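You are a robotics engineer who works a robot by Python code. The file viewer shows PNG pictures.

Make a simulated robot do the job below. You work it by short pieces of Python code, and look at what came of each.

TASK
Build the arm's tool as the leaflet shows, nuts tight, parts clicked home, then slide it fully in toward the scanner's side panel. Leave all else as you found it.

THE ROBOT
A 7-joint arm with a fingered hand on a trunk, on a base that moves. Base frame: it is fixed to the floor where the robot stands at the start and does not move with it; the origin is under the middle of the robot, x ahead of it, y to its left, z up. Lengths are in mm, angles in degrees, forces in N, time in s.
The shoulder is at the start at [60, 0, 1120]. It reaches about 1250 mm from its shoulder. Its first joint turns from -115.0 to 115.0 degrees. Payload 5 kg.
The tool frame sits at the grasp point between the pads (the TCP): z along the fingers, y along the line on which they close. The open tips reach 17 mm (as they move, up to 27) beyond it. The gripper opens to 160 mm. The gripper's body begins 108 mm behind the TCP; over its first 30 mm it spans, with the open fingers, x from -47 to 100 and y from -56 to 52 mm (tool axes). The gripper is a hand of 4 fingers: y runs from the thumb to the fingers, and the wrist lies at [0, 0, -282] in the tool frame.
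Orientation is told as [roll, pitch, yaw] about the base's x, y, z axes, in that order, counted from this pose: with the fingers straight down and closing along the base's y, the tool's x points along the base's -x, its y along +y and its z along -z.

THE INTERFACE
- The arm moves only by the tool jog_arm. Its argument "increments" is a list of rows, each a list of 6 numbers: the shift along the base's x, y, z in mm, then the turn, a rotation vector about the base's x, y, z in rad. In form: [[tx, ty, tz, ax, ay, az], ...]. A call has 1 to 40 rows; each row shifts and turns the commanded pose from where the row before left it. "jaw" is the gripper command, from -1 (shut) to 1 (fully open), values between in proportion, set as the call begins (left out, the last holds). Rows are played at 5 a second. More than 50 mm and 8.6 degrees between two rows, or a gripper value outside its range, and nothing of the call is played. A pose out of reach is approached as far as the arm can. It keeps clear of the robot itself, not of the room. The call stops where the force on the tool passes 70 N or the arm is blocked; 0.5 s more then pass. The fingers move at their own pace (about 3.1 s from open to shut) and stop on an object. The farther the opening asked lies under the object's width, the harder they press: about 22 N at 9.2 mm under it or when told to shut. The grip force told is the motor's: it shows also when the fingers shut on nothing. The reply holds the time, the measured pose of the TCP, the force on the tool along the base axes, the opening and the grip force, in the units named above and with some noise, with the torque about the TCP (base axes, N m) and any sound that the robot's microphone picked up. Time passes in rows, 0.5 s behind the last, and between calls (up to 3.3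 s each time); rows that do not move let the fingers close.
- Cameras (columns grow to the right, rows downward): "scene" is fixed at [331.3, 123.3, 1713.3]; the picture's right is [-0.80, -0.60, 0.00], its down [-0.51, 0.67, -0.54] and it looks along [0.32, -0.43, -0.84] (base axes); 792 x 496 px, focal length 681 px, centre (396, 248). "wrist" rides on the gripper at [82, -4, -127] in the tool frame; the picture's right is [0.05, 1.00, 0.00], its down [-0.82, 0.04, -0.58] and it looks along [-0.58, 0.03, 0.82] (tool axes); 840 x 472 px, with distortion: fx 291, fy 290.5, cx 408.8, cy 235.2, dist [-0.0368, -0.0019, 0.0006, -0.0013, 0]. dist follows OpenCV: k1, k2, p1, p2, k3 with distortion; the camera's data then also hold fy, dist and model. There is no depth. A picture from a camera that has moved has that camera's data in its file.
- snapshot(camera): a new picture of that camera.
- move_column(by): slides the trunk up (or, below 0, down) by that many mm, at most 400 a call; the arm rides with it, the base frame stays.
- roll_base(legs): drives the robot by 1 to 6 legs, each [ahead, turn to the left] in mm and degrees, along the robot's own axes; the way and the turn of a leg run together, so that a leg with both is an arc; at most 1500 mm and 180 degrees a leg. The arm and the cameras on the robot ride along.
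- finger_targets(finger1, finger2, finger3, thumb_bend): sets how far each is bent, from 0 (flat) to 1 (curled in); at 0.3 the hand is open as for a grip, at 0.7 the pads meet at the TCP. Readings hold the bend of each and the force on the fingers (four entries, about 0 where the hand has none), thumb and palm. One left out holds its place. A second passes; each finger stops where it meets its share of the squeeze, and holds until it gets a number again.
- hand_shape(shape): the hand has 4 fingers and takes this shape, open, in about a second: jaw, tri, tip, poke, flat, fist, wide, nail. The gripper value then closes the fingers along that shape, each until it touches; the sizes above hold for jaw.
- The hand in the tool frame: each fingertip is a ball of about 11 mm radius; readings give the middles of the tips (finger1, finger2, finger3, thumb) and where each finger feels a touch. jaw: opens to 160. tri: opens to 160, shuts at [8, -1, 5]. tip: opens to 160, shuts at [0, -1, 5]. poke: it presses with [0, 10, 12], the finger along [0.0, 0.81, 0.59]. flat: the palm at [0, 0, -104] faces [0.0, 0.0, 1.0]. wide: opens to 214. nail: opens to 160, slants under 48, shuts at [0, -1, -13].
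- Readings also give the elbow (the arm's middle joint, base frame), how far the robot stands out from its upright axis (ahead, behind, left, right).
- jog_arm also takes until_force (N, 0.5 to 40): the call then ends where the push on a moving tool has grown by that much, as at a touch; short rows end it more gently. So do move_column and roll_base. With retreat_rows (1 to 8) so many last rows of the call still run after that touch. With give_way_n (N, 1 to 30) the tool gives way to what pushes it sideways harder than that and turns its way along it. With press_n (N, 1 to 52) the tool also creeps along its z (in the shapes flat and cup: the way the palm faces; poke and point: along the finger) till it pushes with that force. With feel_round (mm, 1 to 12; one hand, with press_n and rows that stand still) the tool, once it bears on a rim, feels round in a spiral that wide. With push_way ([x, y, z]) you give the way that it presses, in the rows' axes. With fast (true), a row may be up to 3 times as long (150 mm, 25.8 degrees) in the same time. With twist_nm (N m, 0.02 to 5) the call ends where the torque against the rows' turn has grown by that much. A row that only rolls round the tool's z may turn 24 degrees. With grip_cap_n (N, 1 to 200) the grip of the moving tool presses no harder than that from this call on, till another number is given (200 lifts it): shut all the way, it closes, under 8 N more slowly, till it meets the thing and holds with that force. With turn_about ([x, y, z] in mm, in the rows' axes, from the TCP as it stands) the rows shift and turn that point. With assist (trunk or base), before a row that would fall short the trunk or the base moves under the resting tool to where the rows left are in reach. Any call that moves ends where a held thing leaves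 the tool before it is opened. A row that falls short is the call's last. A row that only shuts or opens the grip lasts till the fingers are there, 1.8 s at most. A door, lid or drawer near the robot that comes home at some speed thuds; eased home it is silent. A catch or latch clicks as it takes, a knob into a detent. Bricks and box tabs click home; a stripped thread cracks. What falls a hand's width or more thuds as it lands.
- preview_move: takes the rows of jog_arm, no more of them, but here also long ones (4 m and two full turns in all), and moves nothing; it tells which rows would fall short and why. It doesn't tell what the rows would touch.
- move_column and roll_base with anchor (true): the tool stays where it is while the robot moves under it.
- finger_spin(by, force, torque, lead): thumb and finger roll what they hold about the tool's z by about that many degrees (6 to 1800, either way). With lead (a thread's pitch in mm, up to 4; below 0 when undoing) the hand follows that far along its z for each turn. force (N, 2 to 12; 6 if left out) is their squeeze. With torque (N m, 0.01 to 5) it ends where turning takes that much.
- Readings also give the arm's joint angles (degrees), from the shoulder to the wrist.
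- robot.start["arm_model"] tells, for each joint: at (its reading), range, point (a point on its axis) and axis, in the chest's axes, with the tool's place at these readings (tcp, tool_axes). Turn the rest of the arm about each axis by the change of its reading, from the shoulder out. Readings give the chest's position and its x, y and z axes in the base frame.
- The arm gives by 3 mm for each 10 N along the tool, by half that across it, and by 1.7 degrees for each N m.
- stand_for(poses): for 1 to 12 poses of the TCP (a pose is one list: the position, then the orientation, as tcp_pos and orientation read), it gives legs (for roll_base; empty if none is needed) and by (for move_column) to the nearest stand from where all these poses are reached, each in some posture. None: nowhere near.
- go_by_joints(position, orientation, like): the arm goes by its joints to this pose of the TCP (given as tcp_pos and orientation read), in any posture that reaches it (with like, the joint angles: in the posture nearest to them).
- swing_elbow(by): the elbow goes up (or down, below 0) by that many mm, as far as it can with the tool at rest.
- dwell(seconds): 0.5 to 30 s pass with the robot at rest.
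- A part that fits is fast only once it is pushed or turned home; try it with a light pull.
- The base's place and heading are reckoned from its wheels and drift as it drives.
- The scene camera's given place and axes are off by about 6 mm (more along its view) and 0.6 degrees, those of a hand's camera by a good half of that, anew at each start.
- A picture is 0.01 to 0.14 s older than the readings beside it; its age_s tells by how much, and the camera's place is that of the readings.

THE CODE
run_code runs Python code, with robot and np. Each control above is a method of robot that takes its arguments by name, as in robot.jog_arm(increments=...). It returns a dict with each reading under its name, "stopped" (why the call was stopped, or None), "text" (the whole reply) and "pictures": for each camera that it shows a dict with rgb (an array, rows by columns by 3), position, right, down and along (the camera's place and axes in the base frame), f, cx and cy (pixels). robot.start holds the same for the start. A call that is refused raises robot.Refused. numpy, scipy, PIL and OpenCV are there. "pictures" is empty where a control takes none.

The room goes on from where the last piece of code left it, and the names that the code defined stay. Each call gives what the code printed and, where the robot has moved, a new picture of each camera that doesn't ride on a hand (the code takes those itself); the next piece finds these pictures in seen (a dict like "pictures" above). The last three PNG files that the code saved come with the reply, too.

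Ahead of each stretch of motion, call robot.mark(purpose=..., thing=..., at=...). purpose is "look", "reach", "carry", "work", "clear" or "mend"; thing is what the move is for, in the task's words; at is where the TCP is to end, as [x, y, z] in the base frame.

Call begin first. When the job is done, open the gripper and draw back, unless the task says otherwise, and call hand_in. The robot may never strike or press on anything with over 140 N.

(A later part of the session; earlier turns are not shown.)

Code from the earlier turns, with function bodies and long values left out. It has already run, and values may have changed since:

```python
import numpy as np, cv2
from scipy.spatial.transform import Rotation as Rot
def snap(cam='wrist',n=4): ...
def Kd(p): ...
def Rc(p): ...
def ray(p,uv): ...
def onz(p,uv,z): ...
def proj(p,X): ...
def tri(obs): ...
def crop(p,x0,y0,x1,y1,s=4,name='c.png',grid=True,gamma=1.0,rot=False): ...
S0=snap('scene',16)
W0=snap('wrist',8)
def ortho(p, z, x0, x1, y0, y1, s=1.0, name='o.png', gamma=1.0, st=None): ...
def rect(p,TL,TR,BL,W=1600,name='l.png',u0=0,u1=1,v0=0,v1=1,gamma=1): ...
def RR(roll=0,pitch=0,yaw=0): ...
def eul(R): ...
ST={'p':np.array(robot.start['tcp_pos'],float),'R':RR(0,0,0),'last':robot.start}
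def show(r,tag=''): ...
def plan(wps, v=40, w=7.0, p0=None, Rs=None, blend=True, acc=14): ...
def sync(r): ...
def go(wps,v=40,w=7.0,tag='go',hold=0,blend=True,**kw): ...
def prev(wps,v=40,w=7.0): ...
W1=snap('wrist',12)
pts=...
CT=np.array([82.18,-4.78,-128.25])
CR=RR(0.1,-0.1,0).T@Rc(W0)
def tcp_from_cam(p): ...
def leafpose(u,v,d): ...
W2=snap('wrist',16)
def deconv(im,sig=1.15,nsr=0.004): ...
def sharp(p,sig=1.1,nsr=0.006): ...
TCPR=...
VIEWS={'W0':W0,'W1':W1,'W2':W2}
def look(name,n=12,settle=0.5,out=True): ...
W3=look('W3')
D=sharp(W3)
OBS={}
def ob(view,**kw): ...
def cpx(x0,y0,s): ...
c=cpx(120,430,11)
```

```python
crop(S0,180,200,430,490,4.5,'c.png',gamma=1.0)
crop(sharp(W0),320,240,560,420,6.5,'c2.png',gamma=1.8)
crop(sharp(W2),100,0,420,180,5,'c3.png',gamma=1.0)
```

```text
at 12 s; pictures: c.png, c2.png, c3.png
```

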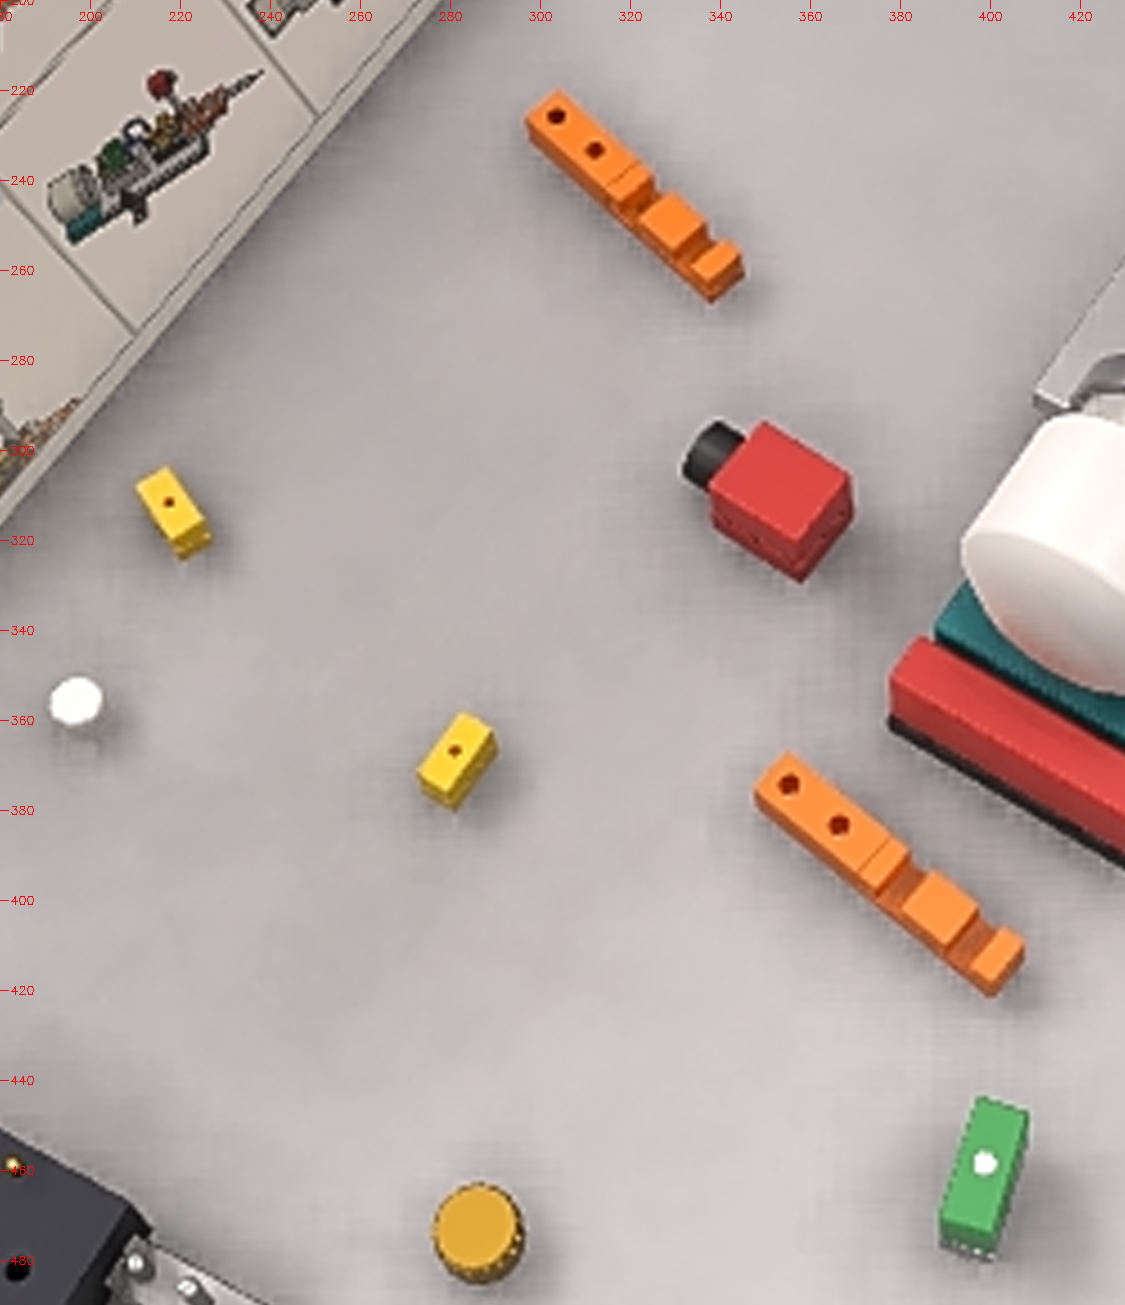

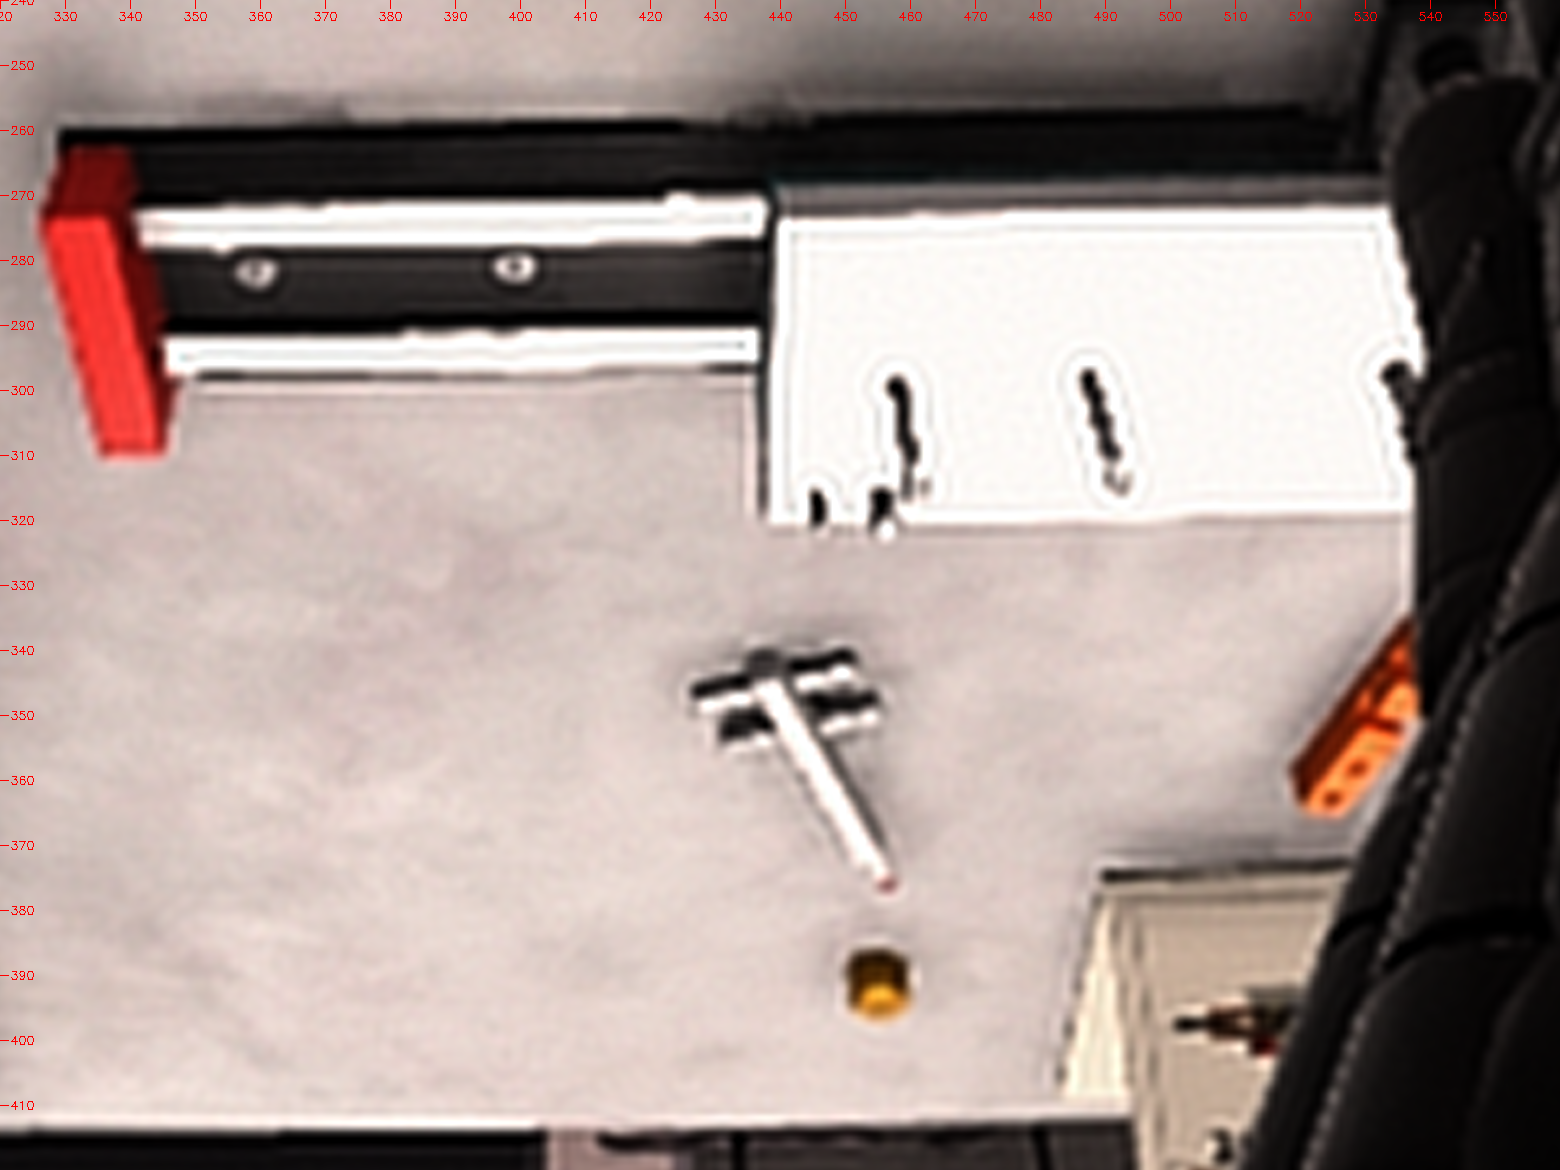

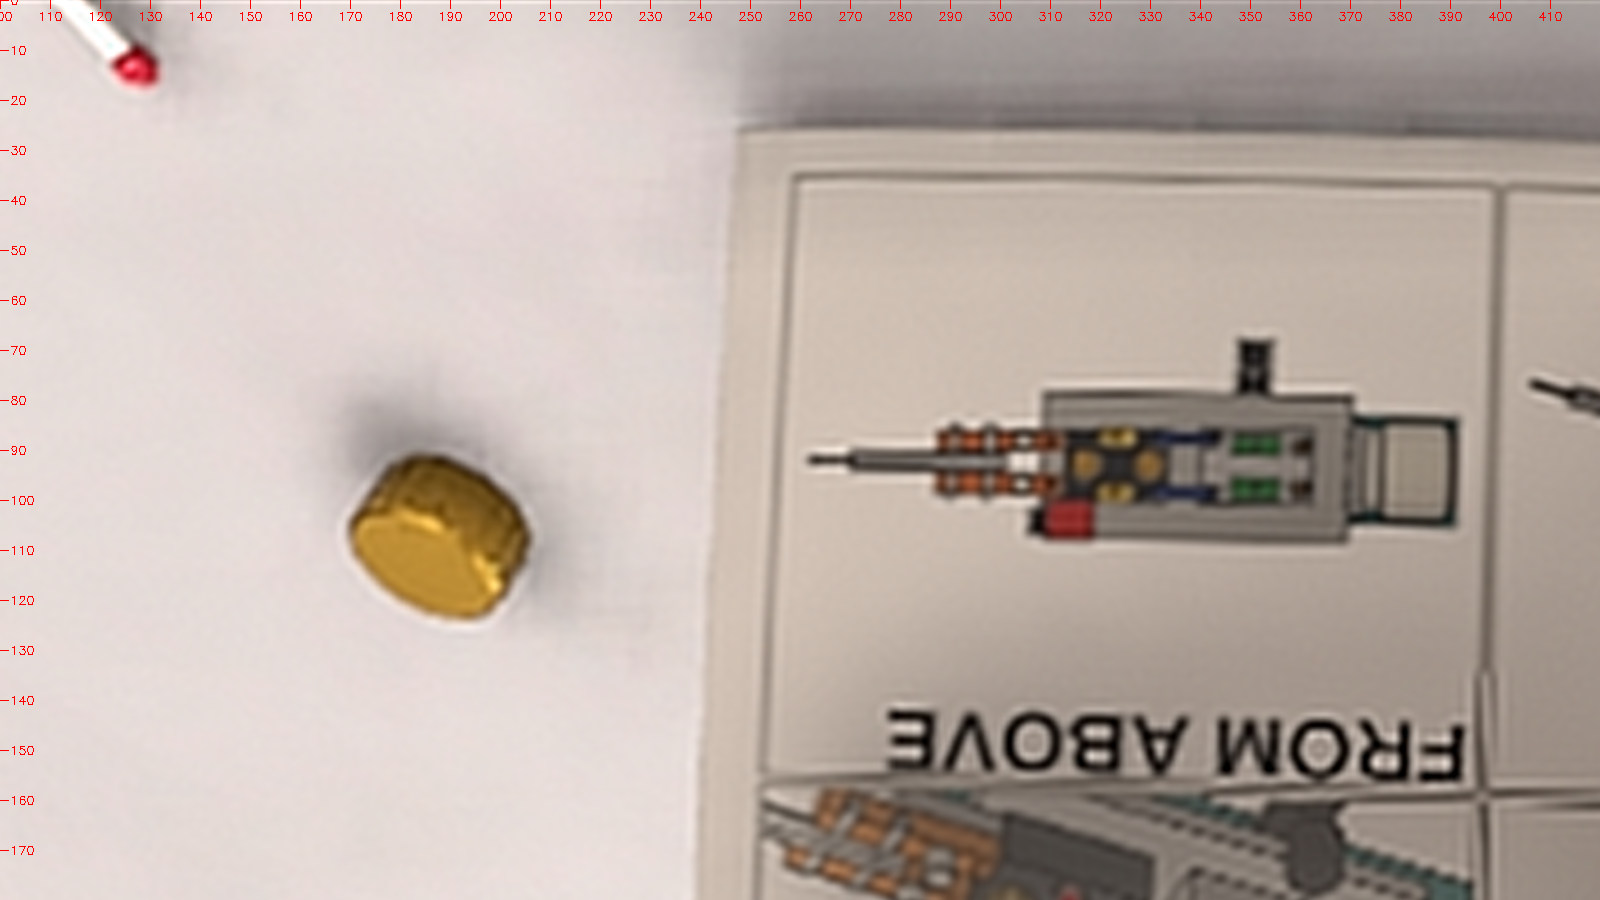

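```python
for k in ['nut','leafBR','stud1t','stud2t']: OBS.pop(k)
c=cpx(270,240,5.8)
ob('W3',nutB=c(243,120),y1=c(607,494),y2=c(1066,580),cap1=c(1054,405),f1a=c(262,559),f1b=c(190,546),f2a=c(891,891),f2b=c(839,880),tip=c(980,1051),lg1=c(1203,673),lg2=c(1296,454),lg0=c(1126,833))
c=cpx(720,60,4.5)
ob('W1',vA=c(499,171),nutB=c(359,631),bhF=c(405,961),bhR=c(305,1076),bcRR=c(204,1111),bcFL=c(515,912))
c=cpx(330,255,7)
ob('W1',f2a=c(1204,461),f2b=c(1246,399),tip=c(474,600),nutA=c(480,792),lgR=c(880,653),lg0=c(1319,650))
c=cpx(180,200,4.5)
ob('S0',f2a=c(556,116),f2b=c(595,150),f1a=c(789,784),f1b=c(839,824),y1=c(455,750),y2=c(169,502),cap1=c(76,701),nutB=c(479,1233),vA=c(985,1162),lg0=c(318,118),lg1=c(135,333))
ob('S0',nutA=(289.4,132.6))
c=cpx(320,240,6.5)
ob('W0',screw1=c(256,270),screw2=c(515,266),cNR=c(776,212),cFR=c(767,524),tip=c(887,880),nutA=c(878,984),f2a=c(1332,797),f2b=c(1358,768))
c=cpx(100,0,5)
ob('W2',tip=c(135,68),nutA=c(440,537),lgR=c(795,177),lg0=c(1500,187))
from scipy.optimize import least_squares
CAL={'w':np.zeros(6),'s':np.zeros(6)}
def camfix(p,cal=None,extra=None):
    cal=cal or CAL
    q=dict(p); R=Rc(p)
    e=cal['w'] if 'dist' in p else cal['s']
    if extra is not None: e=e+extra
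    q['position']=np.array(p['position'])+R@e[:3]
    R2=R@Rot.from_rotvec(np.radians(e[3:])).as_matrix()
    q['right'],q['down'],q['along']=R2.T
    return q
def fproj(pos,R,p,X):
    Xc=(X-pos)@R;K,d=Kd(p);a=Xc[:,0]/Xc[:,2];b=Xc[:,1]/Xc[:,2];r2=a*a+b*b;k=1+d[0]*r2+d[1]*r2*r2
    return np.stack([K[0,0]*(a*k+2*d[2]*a*b+d[3]*(r2+2*a*a))+K[0,2],K[1,1]*(b*k+d[2]*(r2+2*b*b)+2*d[3]*a*b)+K[1,2]],1)
def BA(usetcp=False,sv=(0.5,0.05),verbose=True,skip=()):
    keys=[k for k in OBS if len(OBS[k])>=2 and k not in skip]
    vs=sorted({v for k in keys for v in OBS[k]})
    base={}
    for v in vs:
        p=dict(VIEWS[v])
        if usetcp and 'dist' in p:
            R=RR(*TCPR[v][1]); p['position']=np.array(TCPR[v][0])+R@CT; p['right'],p['down'],p['along']=(R@CR).T
        base[v]=p
    wv=[v for v in vs if 'dist' in base[v]]
    X0=np.array([tri([(camfix(base[v]),uv) for v,uv in OBS[k].items()])[0] for k in keys])
    idx={v:[i for i,k in enumerate(keys) if v in OBS[k]] for v in vs}
    uv={v:np.array([OBS[keys[i]][v] for i in idx[v]]) for v in vs}
    Rb={v:Rc(base[v]) for v in vs}
    def f(x,ret=False):
        ex=x[12:12+6*len(wv)].reshape(-1,6);X=x[12+6*len(wv):].reshape(-1,3);res=[];per={}
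        for v in vs:
            e=(x[:6]+ex[wv.index(v)]) if v in wv else x[6:12]
            pos=base[v]['position']+Rb[v]@e[:3];R=Rb[v]@Rot.from_rotvec(np.radians(e[3:])).as_matrix()
            d=fproj(pos,R,base[v],X[idx[v]])-uv[v];per[v]=d;res.append(d.ravel()/0.35)
        if ret: return per
        res+=[x[:3]/3.5,x[3:6]/0.4,x[6:9]/8,x[9:12]/0.6,(ex[:,:3]/sv[0]).ravel(),(ex[:,3:]/sv[1]).ravel()]
        return np.concatenate(res)
    s=least_squares(f,np.r_[CAL['w'],CAL['s'],np.zeros(6*len(wv)),X0.ravel()],loss='soft_l1',f_scale=2)
    x=s.x;X=x[12+6*len(wv):].reshape(-1,3);ex=x[12:12+6*len(wv)].reshape(-1,6)
    sd=np.sqrt(np.diag(np.linalg.inv(s.jac.T@s.jac)))
    print('cost',s.cost,'w',x[:6],'+-',sd[:6],'\n s',x[6:12])
    if verbose:
        per=f(x,True)
        for v in vs:
            n=np.linalg.norm(per[v],axis=1); print(v,'rms',round(float(np.sqrt((n**2).mean())),2),ex[wv.index(v)] if v in wv else '',[(keys[idx[v][i]],round(float(n[i]),1)) for i in np.where(n>0.8)[0]])
    return dict(w=x[:6],s=x[6:12]),dict(zip(keys,X)),dict(zip(wv,ex))
cal,PT,EX=BA(False)
cal2,PT2,EX2=BA(True)
for k in PT: print(k,PT[k],PT2[k])
```

```text
cost 22.605970661986895 w [ 0.81 -1.03 -3.28 -0.13 -0.1  -0.06] +- [0.96 2.8  1.61 0.11 0.1  0.12] 
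 s [ 6.77 -0.76  2.9   0.06  0.17  0.12]
S0 rms 0.28  []
W0 rms 0.2 [-0.14 -0.16  0.23  0.04 -0.03  0.02] []
W1 rms 0.19 [ 0.16 -0.14  0.31  0.03  0.01 -0.01] []
W2 rms 0.17 [-0.07  0.04 -0.14 -0.   -0.02  0.01] []
W3 rms 0.26 [ 0.07  0.24 -0.49 -0.09  0.04 -0.03] []
cost 18.62251647670307 w [ 0.82 -2.67 -1.25 -0.01  0.01  0.15] +- [0.94 2.9  1.6  0.1  0.1  0.12] 
 s [5.81 1.21 5.72 0.04 0.21 0.18]
S0 rms 0.29  []
W0 rms 0.16 [ 0.18  0.13  0.04 -0.    0.01  0.  ] []
W1 rms 0.19 [-0.33 -0.09 -0.28 -0.01 -0.02  0.01] []
W2 rms 0.16 [ 0.14  0.01  0.09 -0.01 -0.    0.02] []
W3 rms 0.22 [ 0.02 -0.11  0.1   0.01  0.02 -0.03] []
bhF [660.99 103.69 852.89] [660.93 104.27 851.02]
bhR [708.37 111.9  852.86] [708.27 112.37 850.96]
bcRL [716.82 142.88 852.6 ] [716.79 143.28 850.61]
bcRR [726.98  86.7  852.77] [726.84  87.17 850.87]
bcFR [649.87  72.58 851.36] [649.79  73.21 849.43]
bcFL [640.41 129.45 852.8 ] [640.4  130.12 850.95]
cNR [ 504.3  -513.05  870.37] [ 503.96 -511.63  867.56]
cFR [ 613.46 -503.69  874.08] [ 613.15 -502.37  871.33]
cNL [ 485.35 -283.99  871.98] [ 485.2  -282.51  869.97]
stud1b [ 556.19 -477.61  873.12] [ 555.78 -476.07  870.81]
stud2b [ 552.4  -429.44  872.96] [ 552.04 -427.93  870.72]
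dow1b [ 546.1  -352.04  873.95] [ 545.82 -350.59  871.82]
dow2b [ 543.16 -315.65  874.51] [ 542.91 -314.24  872.43]
pA [ 600.6  -475.4   872.59] [ 600.1  -473.9   870.34]
pB [ 601.22 -491.67  874.63] [ 600.7  -490.15  872.37]
screw1 [ 569.93 -643.76  829.83] [ 569.47 -642.62  826.67]
screw2 [ 563.82 -573.61  830.37] [ 563.42 -572.31  827.38]
tip [ 878.86 -424.91  826.97] [ 877.61 -423.9   824.9 ]
nutB [572.46  18.92 831.41] [572.46  19.84 829.59]
y1 [672.27 -83.57 839.29] [671.95 -82.67 837.47]
y2 [801.89 -91.96 839.37] [801.27 -91.16 837.82]
cap1 [777.53 -26.39 836.02] [777.1  -25.73 834.37]
f1a [ 584.32 -136.07  838.31] [ 584.11 -134.98  836.34]
f1b [ 564.52 -135.23  838.02] [ 564.35 -134.12  836.01]
f2a [ 802.49 -280.37  836.79] [ 801.68 -279.48  834.86]
f2b [ 782.86 -277.5   836.83] [ 782.12 -276.56  834.9 ]
lg1 [ 857.47 -130.85  836.46] [ 856.61 -129.97  835.09]
lg0 [ 870.06 -231.65  833.25] [ 869.15 -230.84  831.36]
vA [466.59 -76.67 855.61] [466.67 -75.51 853.91]
nutA [ 955.5  -416.78  828.47] [ 954.34 -415.95  826.07]
lgR [ 882.24 -331.56  832.22] [ 881.18 -330.76  830.1 ]
at 12 s; pictures: none, as the robot has not moved
```

```python
CAL=cal2
robot.mark(purpose='reach',thing='black gripper body (step 2)',at=[684.6,108.3,850])
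r=go([((684.6,108.3,905),RR(0,0,-170.3))],w=8,jaw=0.1)
W4=look('W4')
print(W4['read']['fingertips'],W4['read']['bend'])
```

```text
go t 14.8 pos [685.6, 110.2, 904.2] ori [-0.4, 0.0, -170.2] F [0.1, 0.7, -0.3] T [0.01, 0.0, 0.06] w 87.7 g 0.0 stop None
   >> joints allow a turn about the tool's z of: [130.0, -310.0]
   err [ 1.   1.9 -0.8] q [-23.1, 34.1, -17.2, 107.5, 15.1, 40.7, 77.4]
W4 tcp [685.6, 110.3, 904.2] [-0.3, 0.0, -170.1] camtcp [685.06 108.52 905.41] [  -0.2    -0.05 -170.12] w 87.7 F [0.4, 0.8, 0.7]
[[29.9, 53.9, 5.9], [0.3, 54.8, 6.3], [-29.6, 54.3, 5.8], [-0.2, -57.4, 4.3]] [0.48, 0.48, 0.48, 0.48]
at 15 s; pictures: scene, w.png
```

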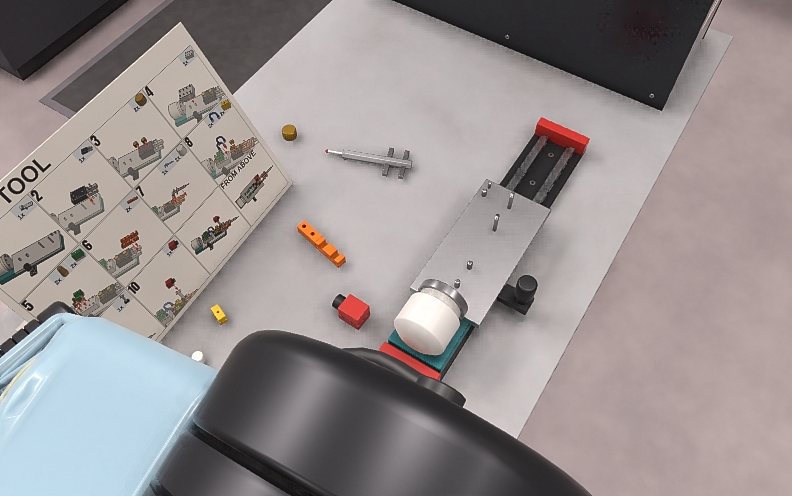

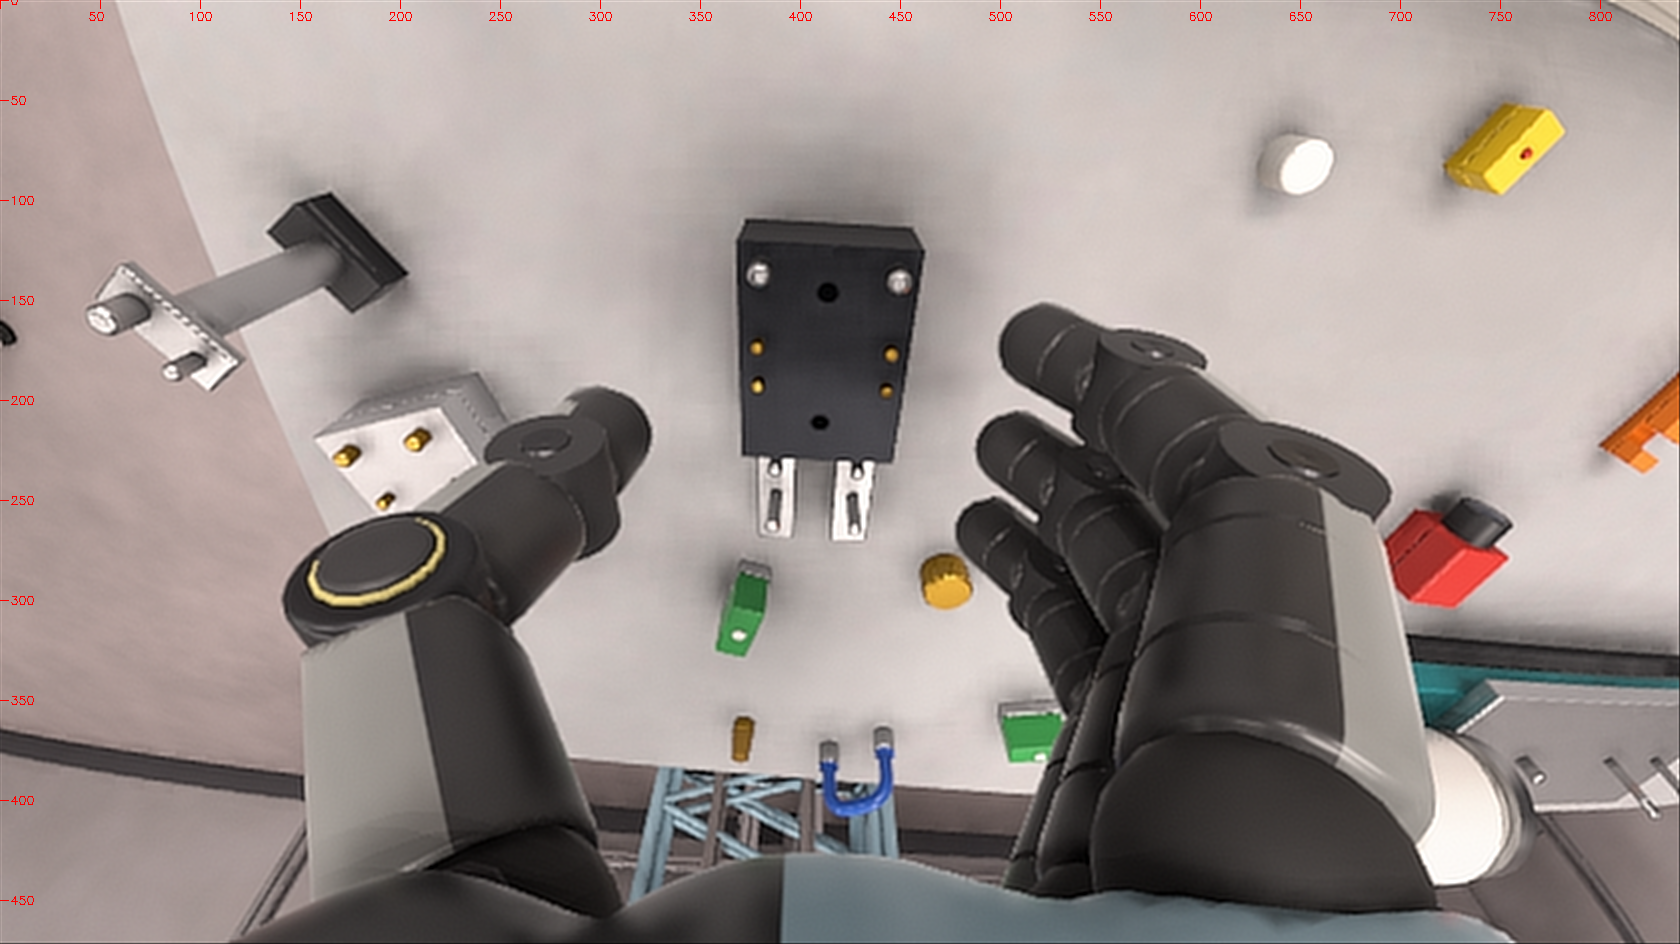

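```python
D=sharp(W4)
crop(D,350,100,480,280,7.5,'c.png',gamma=0.7)
crop(D,30,85,270,265,6.5,'c2.png',gamma=1)
crop(D,340,265,540,415,7.5,'c3.png',gamma=1)
```

```text
at 15 s; pictures: c.png, c2.png, c3.png
```

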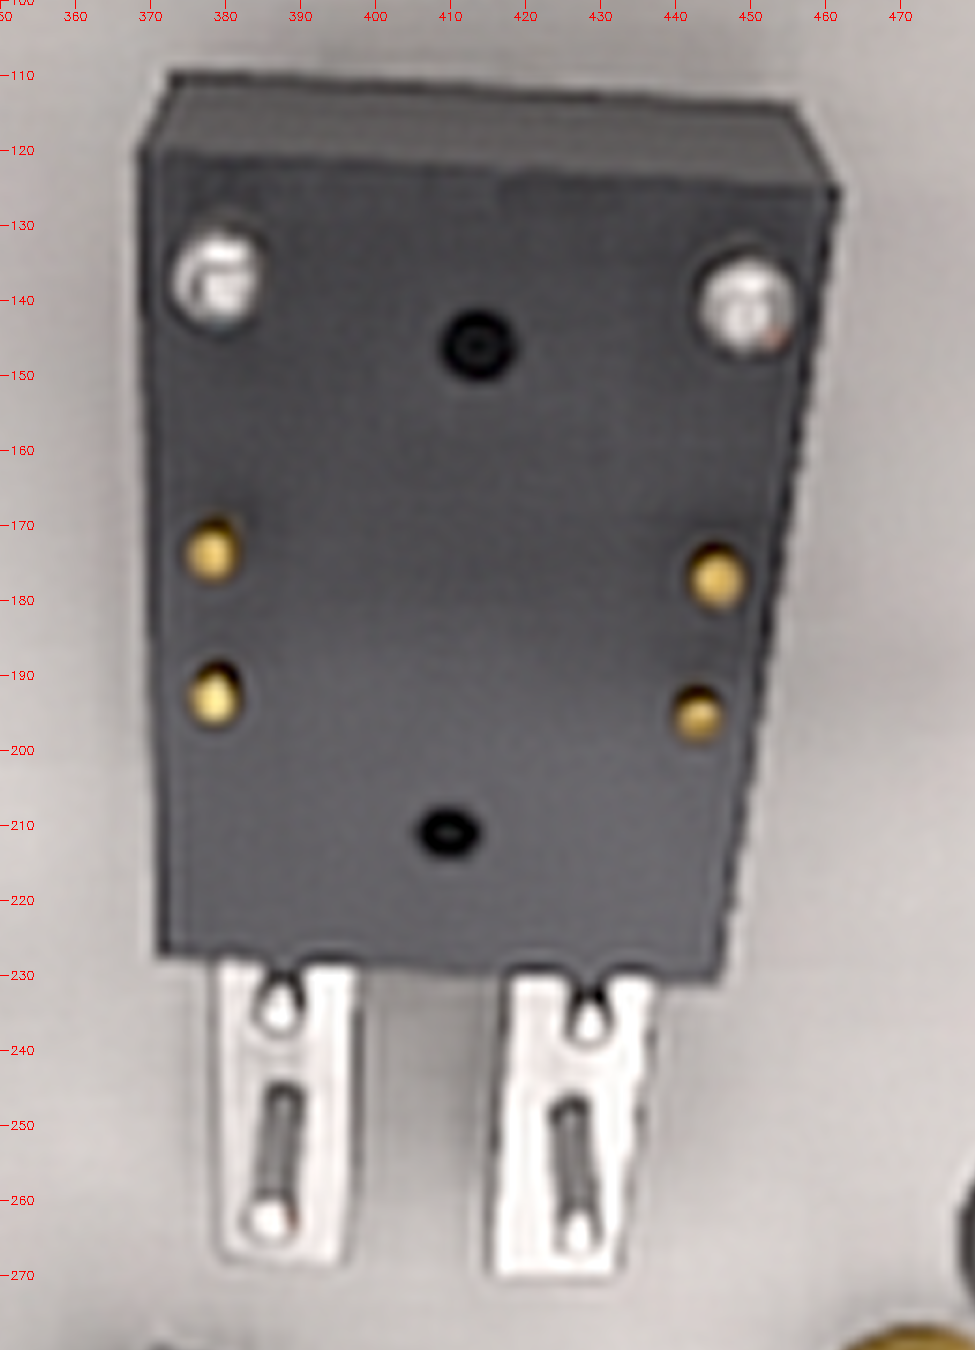

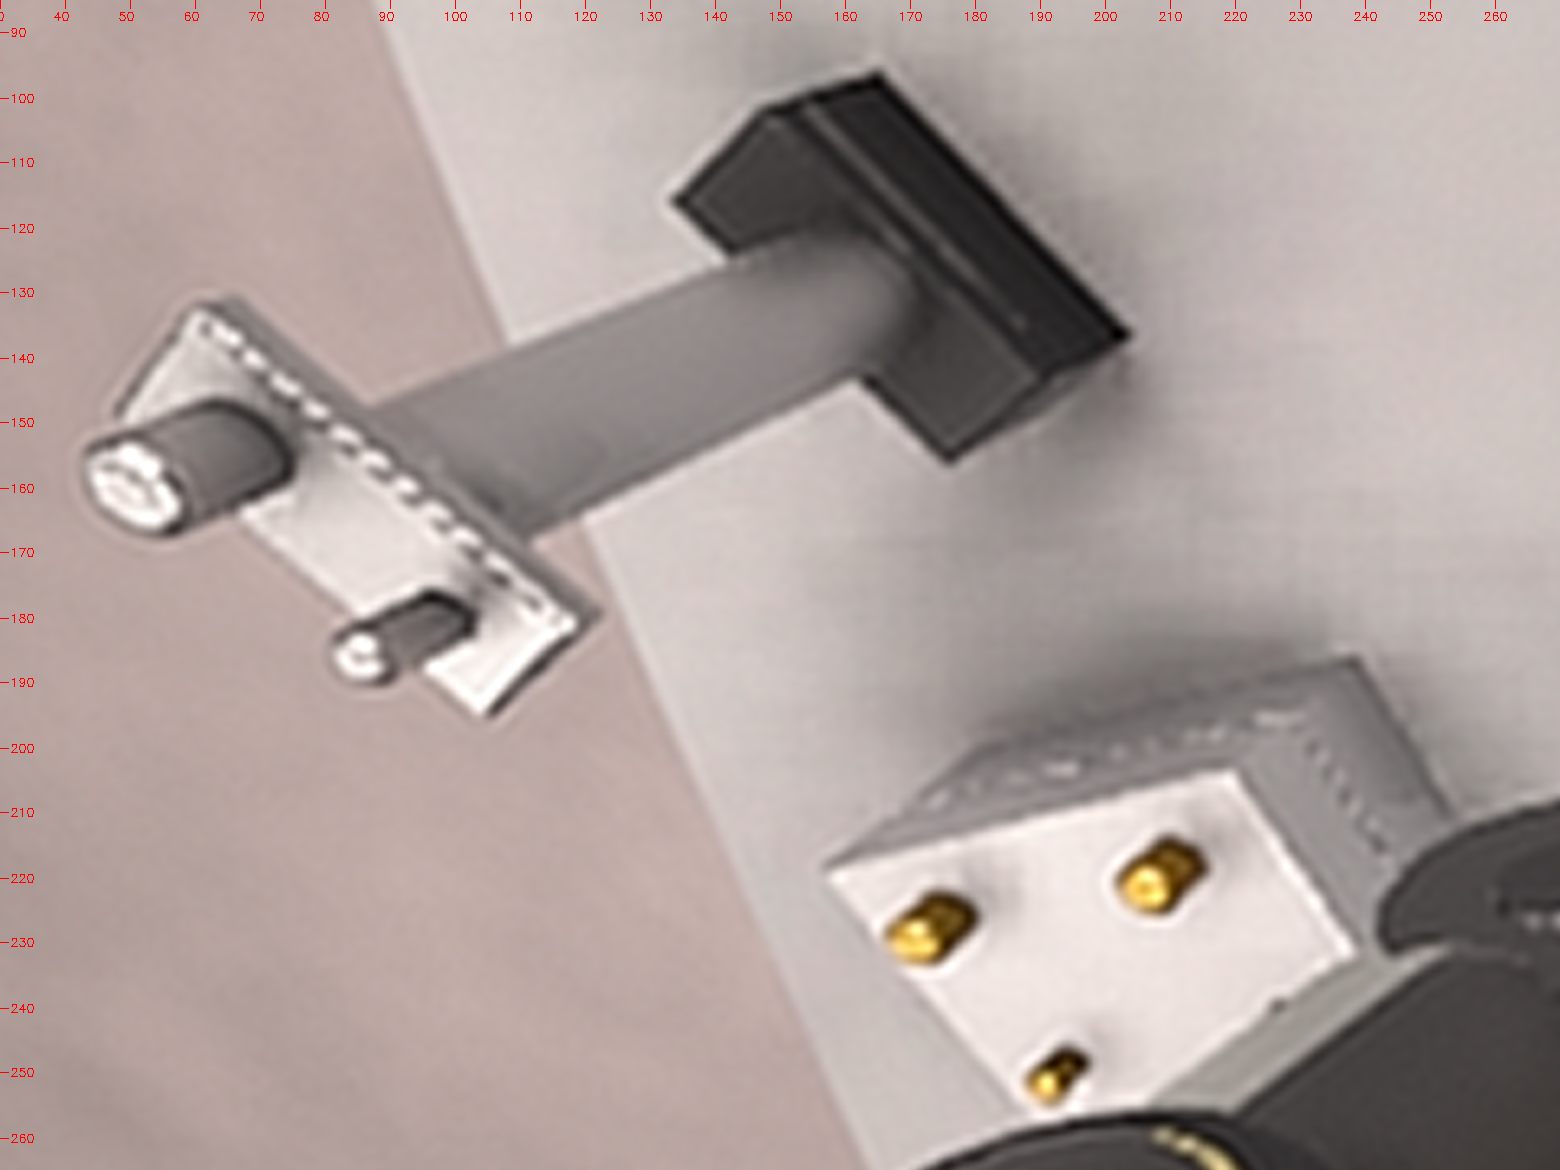

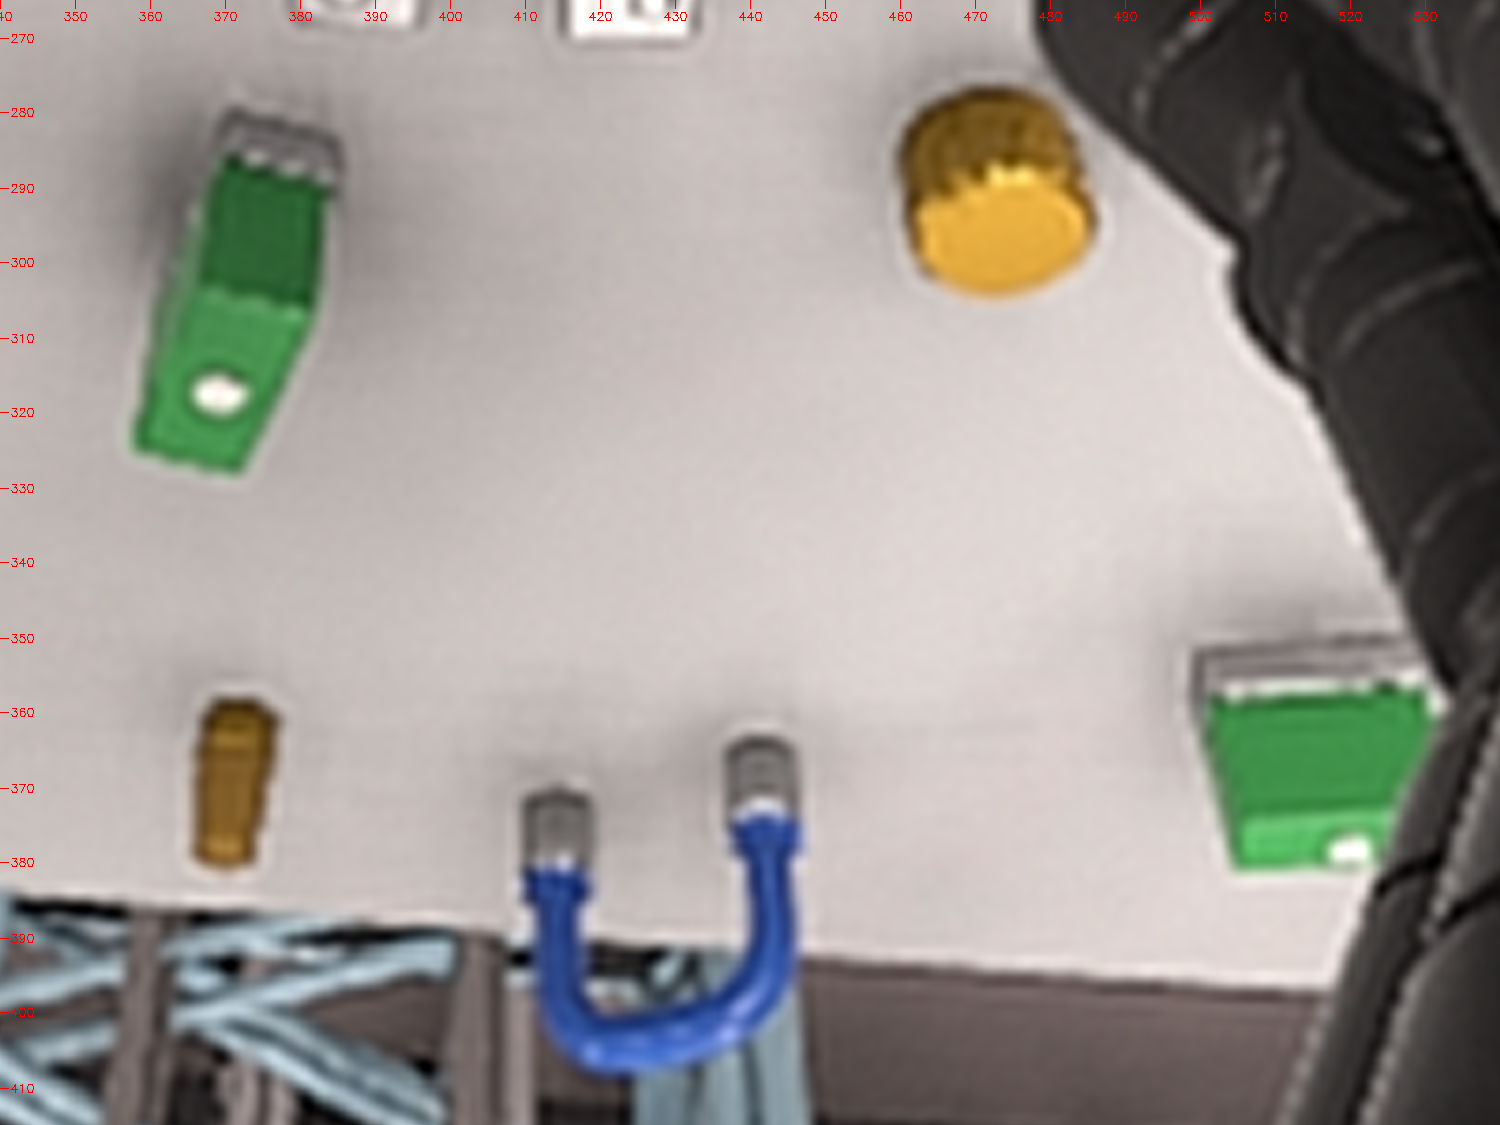

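```python
c=cpx(350,100,7.5)
ob('W4',bhR=c(478,346),bhF=c(448,833),bcRL=c(137,150),bcRR=c(843,187),bcFR=c(720,983),bcFL=c(155,958),bbRL=c(171,72),
   bsL1=c(213,552),bsL2=c(215,697),bsR1=c(717,579),bsR2=c(698,716),bpL=c(216,281),bpR=c(748,305),
   jL1b=c(286,1098),jL1t=c(271,1220),jR1b=c(571,1113),jR1t=c(578,1235),jL0t=c(279,1011),jR0t=c(590,1022))
c=cpx(315,180,11)
ob('W3',bsL1=c(1136,418),bsL2=c(993,411),bsR1=c(1108,771),bsR2=c(971,763),bpL=c(1397,457),bpR=c(1350,790),jL1b=c(385,320),jL1t=c(345,437),jR1b=c(407,583),jR1t=c(371,699),jL0t=c(569,388),jR0t=c(578,645))
c=cpx(30,85,6.5)
ob('W4',poB=c(130,486),poS=c(362,657),mc1=c(823,870),mc2=c(1235,768),ms1=c(913,938),ms2=c(1147,886),mv1=c(1046,1084),poc1=c(486,718),poc2=c(578,625),poc3=c(200,308))
c=cpx(255,5,6.5)
ob('W3',poB=c(1441,352),poS=c(1279,450),mc1=c(752,76),mc2=c(888,592),ms1=c(709,224),ms2=c(788,515),mv1=c(523,278),poc1=c(1174,407),poc2=c(1245,547),poc3=c(1531,373))
c=cpx(340,265,7.5)
ob('W4',nutB=c(995,192),vB=c(219,394),vA=c(1349,851))
ob('W4',y2=(763,76.5),cap1=(653,82.5))
ob('W3',vB=(275.8,202.3))
cal,PT,EX=BA(False)
cal2,PT2,EX2=BA(True)
for k in PT: print(k,PT[k],PT2[k])
```

```text
cost 42.804901587556444 w [ 0.71  0.12 -3.47 -0.25 -0.08 -0.15] +- [0.57 1.46 1.45 0.06 0.08 0.07] 
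 s [ 8.08 -0.94  3.55  0.14  0.06  0.11]
S0 rms 0.27  []
W0 rms 0.22 [-0.17 -0.17  0.27  0.04 -0.03  0.03] []
W1 rms 0.29 [0.16 0.02 0.08 0.04 0.01 0.01] [('bcRR', 1.2)]
W2 rms 0.18 [-0.07  0.13 -0.28 -0.   -0.03  0.01] []
W3 rms 0.36 [ 0.12  0.1  -0.26 -0.09  0.06 -0.01] [('poc3', 1.6)]
W4 rms 0.18 [-0.02 -0.08  0.11 -0.01 -0.01 -0.03] []
cost 43.40122207398845 w [ 1.48 -1.09 -1.29 -0.19 -0.01  0.04] +- [0.58 1.48 1.41 0.06 0.08 0.08] 
 s [6.24 2.63 7.18 0.22 0.1  0.19]
S0 rms 0.28  []
W0 rms 0.18 [ 0.16 -0.01  0.15  0.02  0.    0.  ] []
W1 rms 0.28 [-0.35  0.05 -0.17 -0.   -0.03  0.01] [('bcRR', 1.1)]
W2 rms 0.15 [-0.01  0.09 -0.01 -0.01 -0.01  0.01] []
W3 rms 0.37 [ 0.15 -1.02  0.6   0.03  0.05  0.  ] [('poc3', 1.8)]
W4 rms 0.18 [ 0.07  0.69 -0.6  -0.05 -0.01 -0.03] []
bhF [661.33 102.92 854.71] [662.04 103.6  852.53]
bhR [708.52 111.24 854.79] [709.13 111.81 852.64]
bcRL [717.46 141.79 853.53] [718.09 142.27 851.32]
bcRR [727.73  85.64 854.26] [728.23  86.25 852.18]
bcFR [650.02  71.94 853.85] [650.71  72.71 851.67]
bcFL [640.56 128.43 854.74] [641.35 129.1  852.51]
bbRL [717.78 141.87 827.42] [718.43 142.32 825.22]
cNR [ 505.65 -512.98  871.85] [ 506.1  -511.    869.02]
cFR [ 614.59 -503.48  875.87] [ 615.02 -501.6   873.25]
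cNL [ 486.44 -284.34  873.49] [ 487.1  -282.38  871.29]
stud1b [ 557.39 -477.52  874.78] [ 557.77 -475.42  872.47]
stud2b [ 553.55 -429.44  874.61] [ 553.96 -427.38  872.35]
dow1b [ 547.16 -352.19  875.59] [ 547.66 -350.22  873.37]
dow2b [ 544.18 -315.87  876.14] [ 544.72 -313.95  873.93]
pA [ 601.71 -475.26  874.35] [ 601.97 -473.2   872.17]
pB [ 602.35 -491.49  876.4 ] [ 602.59 -489.41  874.22]
screw1 [ 571.47 -643.52  831.43] [ 571.86 -641.91  828.36]
screw2 [ 565.26 -573.41  832.01] [ 565.69 -571.61  829.1 ]
tip [ 879.56 -424.46  829.35] [ 878.82 -423.    827.74]
nutB [573.16  18.11 833.1 ] [573.99  19.16 831.  ]
y1 [672.88 -84.08 841.22] [673.26 -82.88 839.41]
y2 [802.24 -92.37 841.73] [802.23 -91.3  840.1 ]
cap1 [778.52 -27.11 837.02] [778.71 -26.23 835.28]
f1a [ 585.13 -136.54  840.31] [ 585.69 -135.05  838.43]
f1b [ 565.37 -135.72  840.01] [ 565.98 -134.2   838.11]
f2a [ 803.02 -280.34  839.08] [ 802.86 -279.03  837.34]
f2b [ 783.43 -277.5   839.08] [ 783.34 -276.15  837.34]
lg1 [ 857.86 -131.13  838.51] [ 857.66 -130.03  837.09]
lg0 [ 870.49 -231.75  835.56] [ 870.21 -230.49  833.85]
vA [467.45 -77.4  857.17] [468.42 -75.85 854.98]
nutA [ 955.96 -416.28  831.01] [ 955.3  -415.01  829.17]
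lgR [ 882.77 -331.32  834.6 ] [ 882.28 -330.1   832.81]
bsL1 [687.17 129.81 859.76] [687.82 130.37 857.47]
bsL2 [673.49 127.36 859.95] [674.15 127.94 857.63]
bsR1 [694.76  86.63 859.6 ] [695.34  87.29 857.43]
bsR2 [680.99  84.06 858.76] [681.59  84.75 856.56]
bpL [711.68 133.39 863.49] [712.28 133.9  861.26]
bpR [719.1   91.76 862.08] [719.63  92.38 859.98]
jL1b [613.56 111.   839.09] [614.31 111.69 836.68]
jL1t [613.63 111.09 860.69] [614.34 111.79 858.24]
jR1b [619.47  78.92 839.66] [620.18  79.67 837.33]
jR1t [619.17  78.93 860.37] [619.84  79.7  857.99]
jL0t [633.43 114.66 850.33] [634.15 115.32 847.95]
jR0t [638.79  82.33 849.08] [639.46  83.06 846.78]
poB [684.68 282.88 912.51] [685.45 283.31 909.77]
poS [672.36 271.09 911.33] [673.12 271.54 908.6 ]
mc1 [610.95 289.77 854.78] [611.85 290.28 851.94]
mc2 [636.44 238.91 854.24] [637.28 239.39 851.58]
ms1 [609.44 274.83 862.22] [610.32 275.36 859.42]
ms2 [623.16 246.45 861.68] [624.01 246.96 858.96]
mv1 [588.78 264.61 861.04] [589.65 265.17 858.22]
poc1 [662.19 271.73 903.07] [662.97 272.19 900.33]
poc2 [673.01 260.89 902.76] [673.77 261.33 900.06]
poc3 [695.1  282.71 902.69] [695.84 283.12 899.98]
vB [539.81 114.13 858.32] [540.59 114.93 855.71]
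at 15 s; pictures: none, as the robot has not moved
```

```python
def rel(d,R=None): return (ST['p']+np.array(d,float),R)
def grip(jaw,n=1,tag='grip',**kw):
    r=robot.jog_arm(increments=[[0.]*6]*n,jaw=jaw,**kw); show(r,tag); print('   tips',r['fingertips'],'ff',r['finger forces']); return r
r=go([rel([0.2,-3.5,-20]),rel([0.2,-3.5,-53.8])],v=20)
r=grip(-1)
W5=look('W5')
print(W5['read']['fingertips'],W5['read']['finger forces'])
```

```text
go t 16.4 pos [685.1, 103.8, 850.7] ori [-0.3, 0.0, -170.1] F [0.5, 0.0, -0.1] T [-0.02, 0.02, -0.01] w 87.7 g 0.1 stop None
   >> joints allow a turn about the tool's z of: [130.0, -310.0]
   err [ 0.3 -1.  -0.5] q [-21.4, 38.6, -15.4, 108.1, 17.0, 35.6, 75.3]
grip t 18.5 pos [684.7, 104.2, 850.5] ori [-0.3, 0.0, -170.1] F [-0.3, 0.9, -0.6] T [0.01, -0.07, -0.01] w 52.9 g 22.3 stop None
   >> mean force: [-0.15, 0.18, -0.03] | touch: [[29.8, 27.1, 5.7], [0.1, 27.0, 5.7], [-30.0, 27.9, 6.1], [0.2, -30.7, 4.7]] | joints allow a turn about the tool's z of: [130.0, -310.0]
   tips [[29.7, 34.3, 6.5], [0.7, 35.6, 6.1], [-29.8, 34.7, 6.5], [0.5, -39.1, 3.3]] ff [6.9, 6.5, 6.6, 0.0, 21.1, 0.1]
W5 tcp [684.7, 104.1, 850.5] [-0.3, 0.0, -170.1] camtcp [684.78 103.4  849.49] [  -0.14    0.03 -170.11] w 52.9 F [-0.2, 1.2, 0.4]
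[[29.7, 34.3, 6.5], [0.7, 35.6, 6.1], [-29.8, 34.7, 6.5], [0.5, -39.1, 3.3]] [7.0, 6.7, 6.7, 0.1, 21.4, 0.0]
at 19 s; pictures: scene, w.png
```

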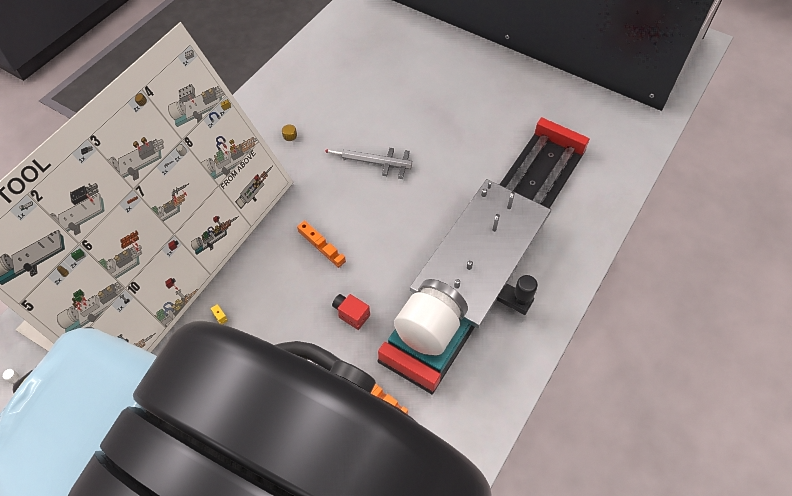

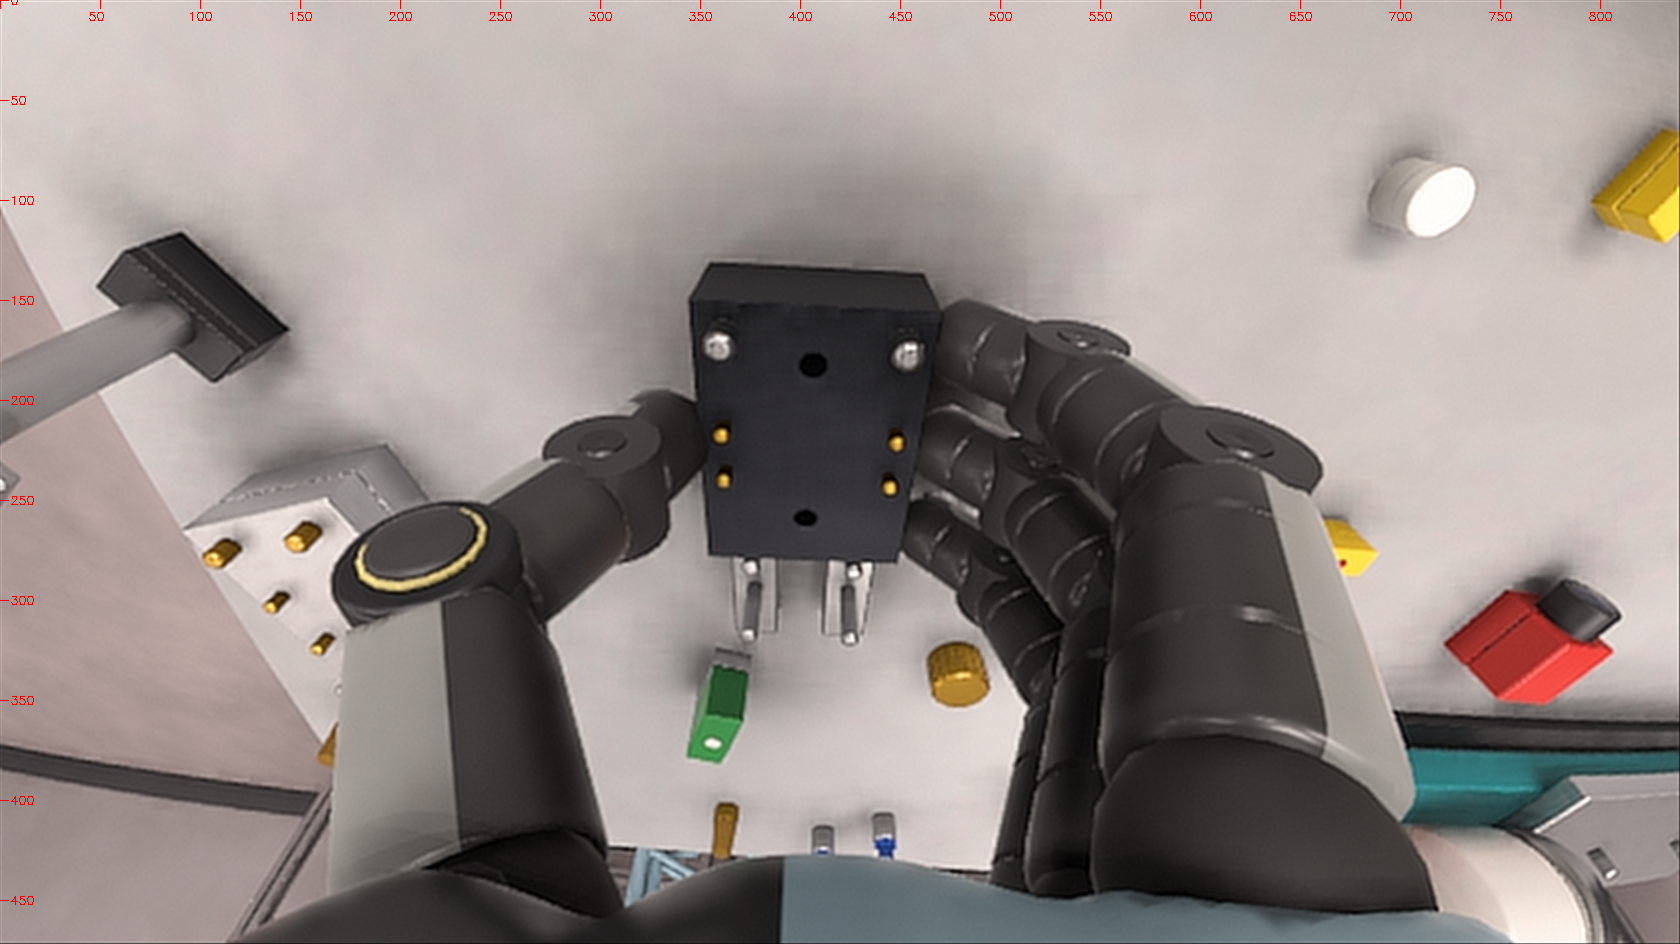

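```python
W5d=sharp(W5)
robot.mark(purpose='carry',thing='black gripper body onto the studs',at=[557,-452,897])
YAW=-85.5
wp=[rel([0,0,45]),((650,-60,1000),RR(0,0,-140)),((575,-360,1000),RR(0,0,-92)),((557.5,-451.5,965),RR(0,0,YAW))]
prev(wp)
r=go(wp,v=40)
W6=look('W6')
print(W6['read']['fingertips'],W6['read']['finger forces'])
crop(sharp(W6),270,0,550,330,4.5,'c.png',gamma=1)
crop(W5d,330,120,490,330,7,'c2.png',gamma=0.7)
```

```text
19 every row is in reach
fingertips at the last pose, as now bent (base frame): [[590.0, -419.0, 960.0], [593.0, -448.0, 960.0], [595.0, -478.0, 960.0], [518.0, -454.0, 962.0]]
go t 23.3 pos [558.9, -452.3, 964.0] ori [0.1, 0.0, -85.3] F [0.2, 0.2, -4.1] T [0.04, 0.04, 0.0] w 52.7 g 21.8 stop None
   >> touch: [[30.3, 26.4, 5.6], [0.0, 27.2, 5.5], [-28.9, 26.9, 5.5], [-0.2, -30.7, 3.6]] | joints allow a turn about the tool's z of: [270.0, -170.0]
   err [ 1.4 -0.8 -1. ] q [37.2, 32.0, -6.6, 99.9, 4.8, 48.3, -50.6]
W6 tcp [559.0, -452.1, 964.1] [0.1, -0.1, -85.4] camtcp [ 560.93 -451.36  962.99] [  0.11   0.12 -85.51] w 52.7 F [0.6, 0.2, -3.5]
[[29.7, 34.3, 6.5], [0.7, 35.6, 6.1], [-29.8, 34.7, 6.5], [0.5, -39.1, 3.3]] [6.9, 6.6, 6.6, 0.0, 20.1, 0.1]
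at 24 s; pictures: scene, w.png, c.png, c2.png
```

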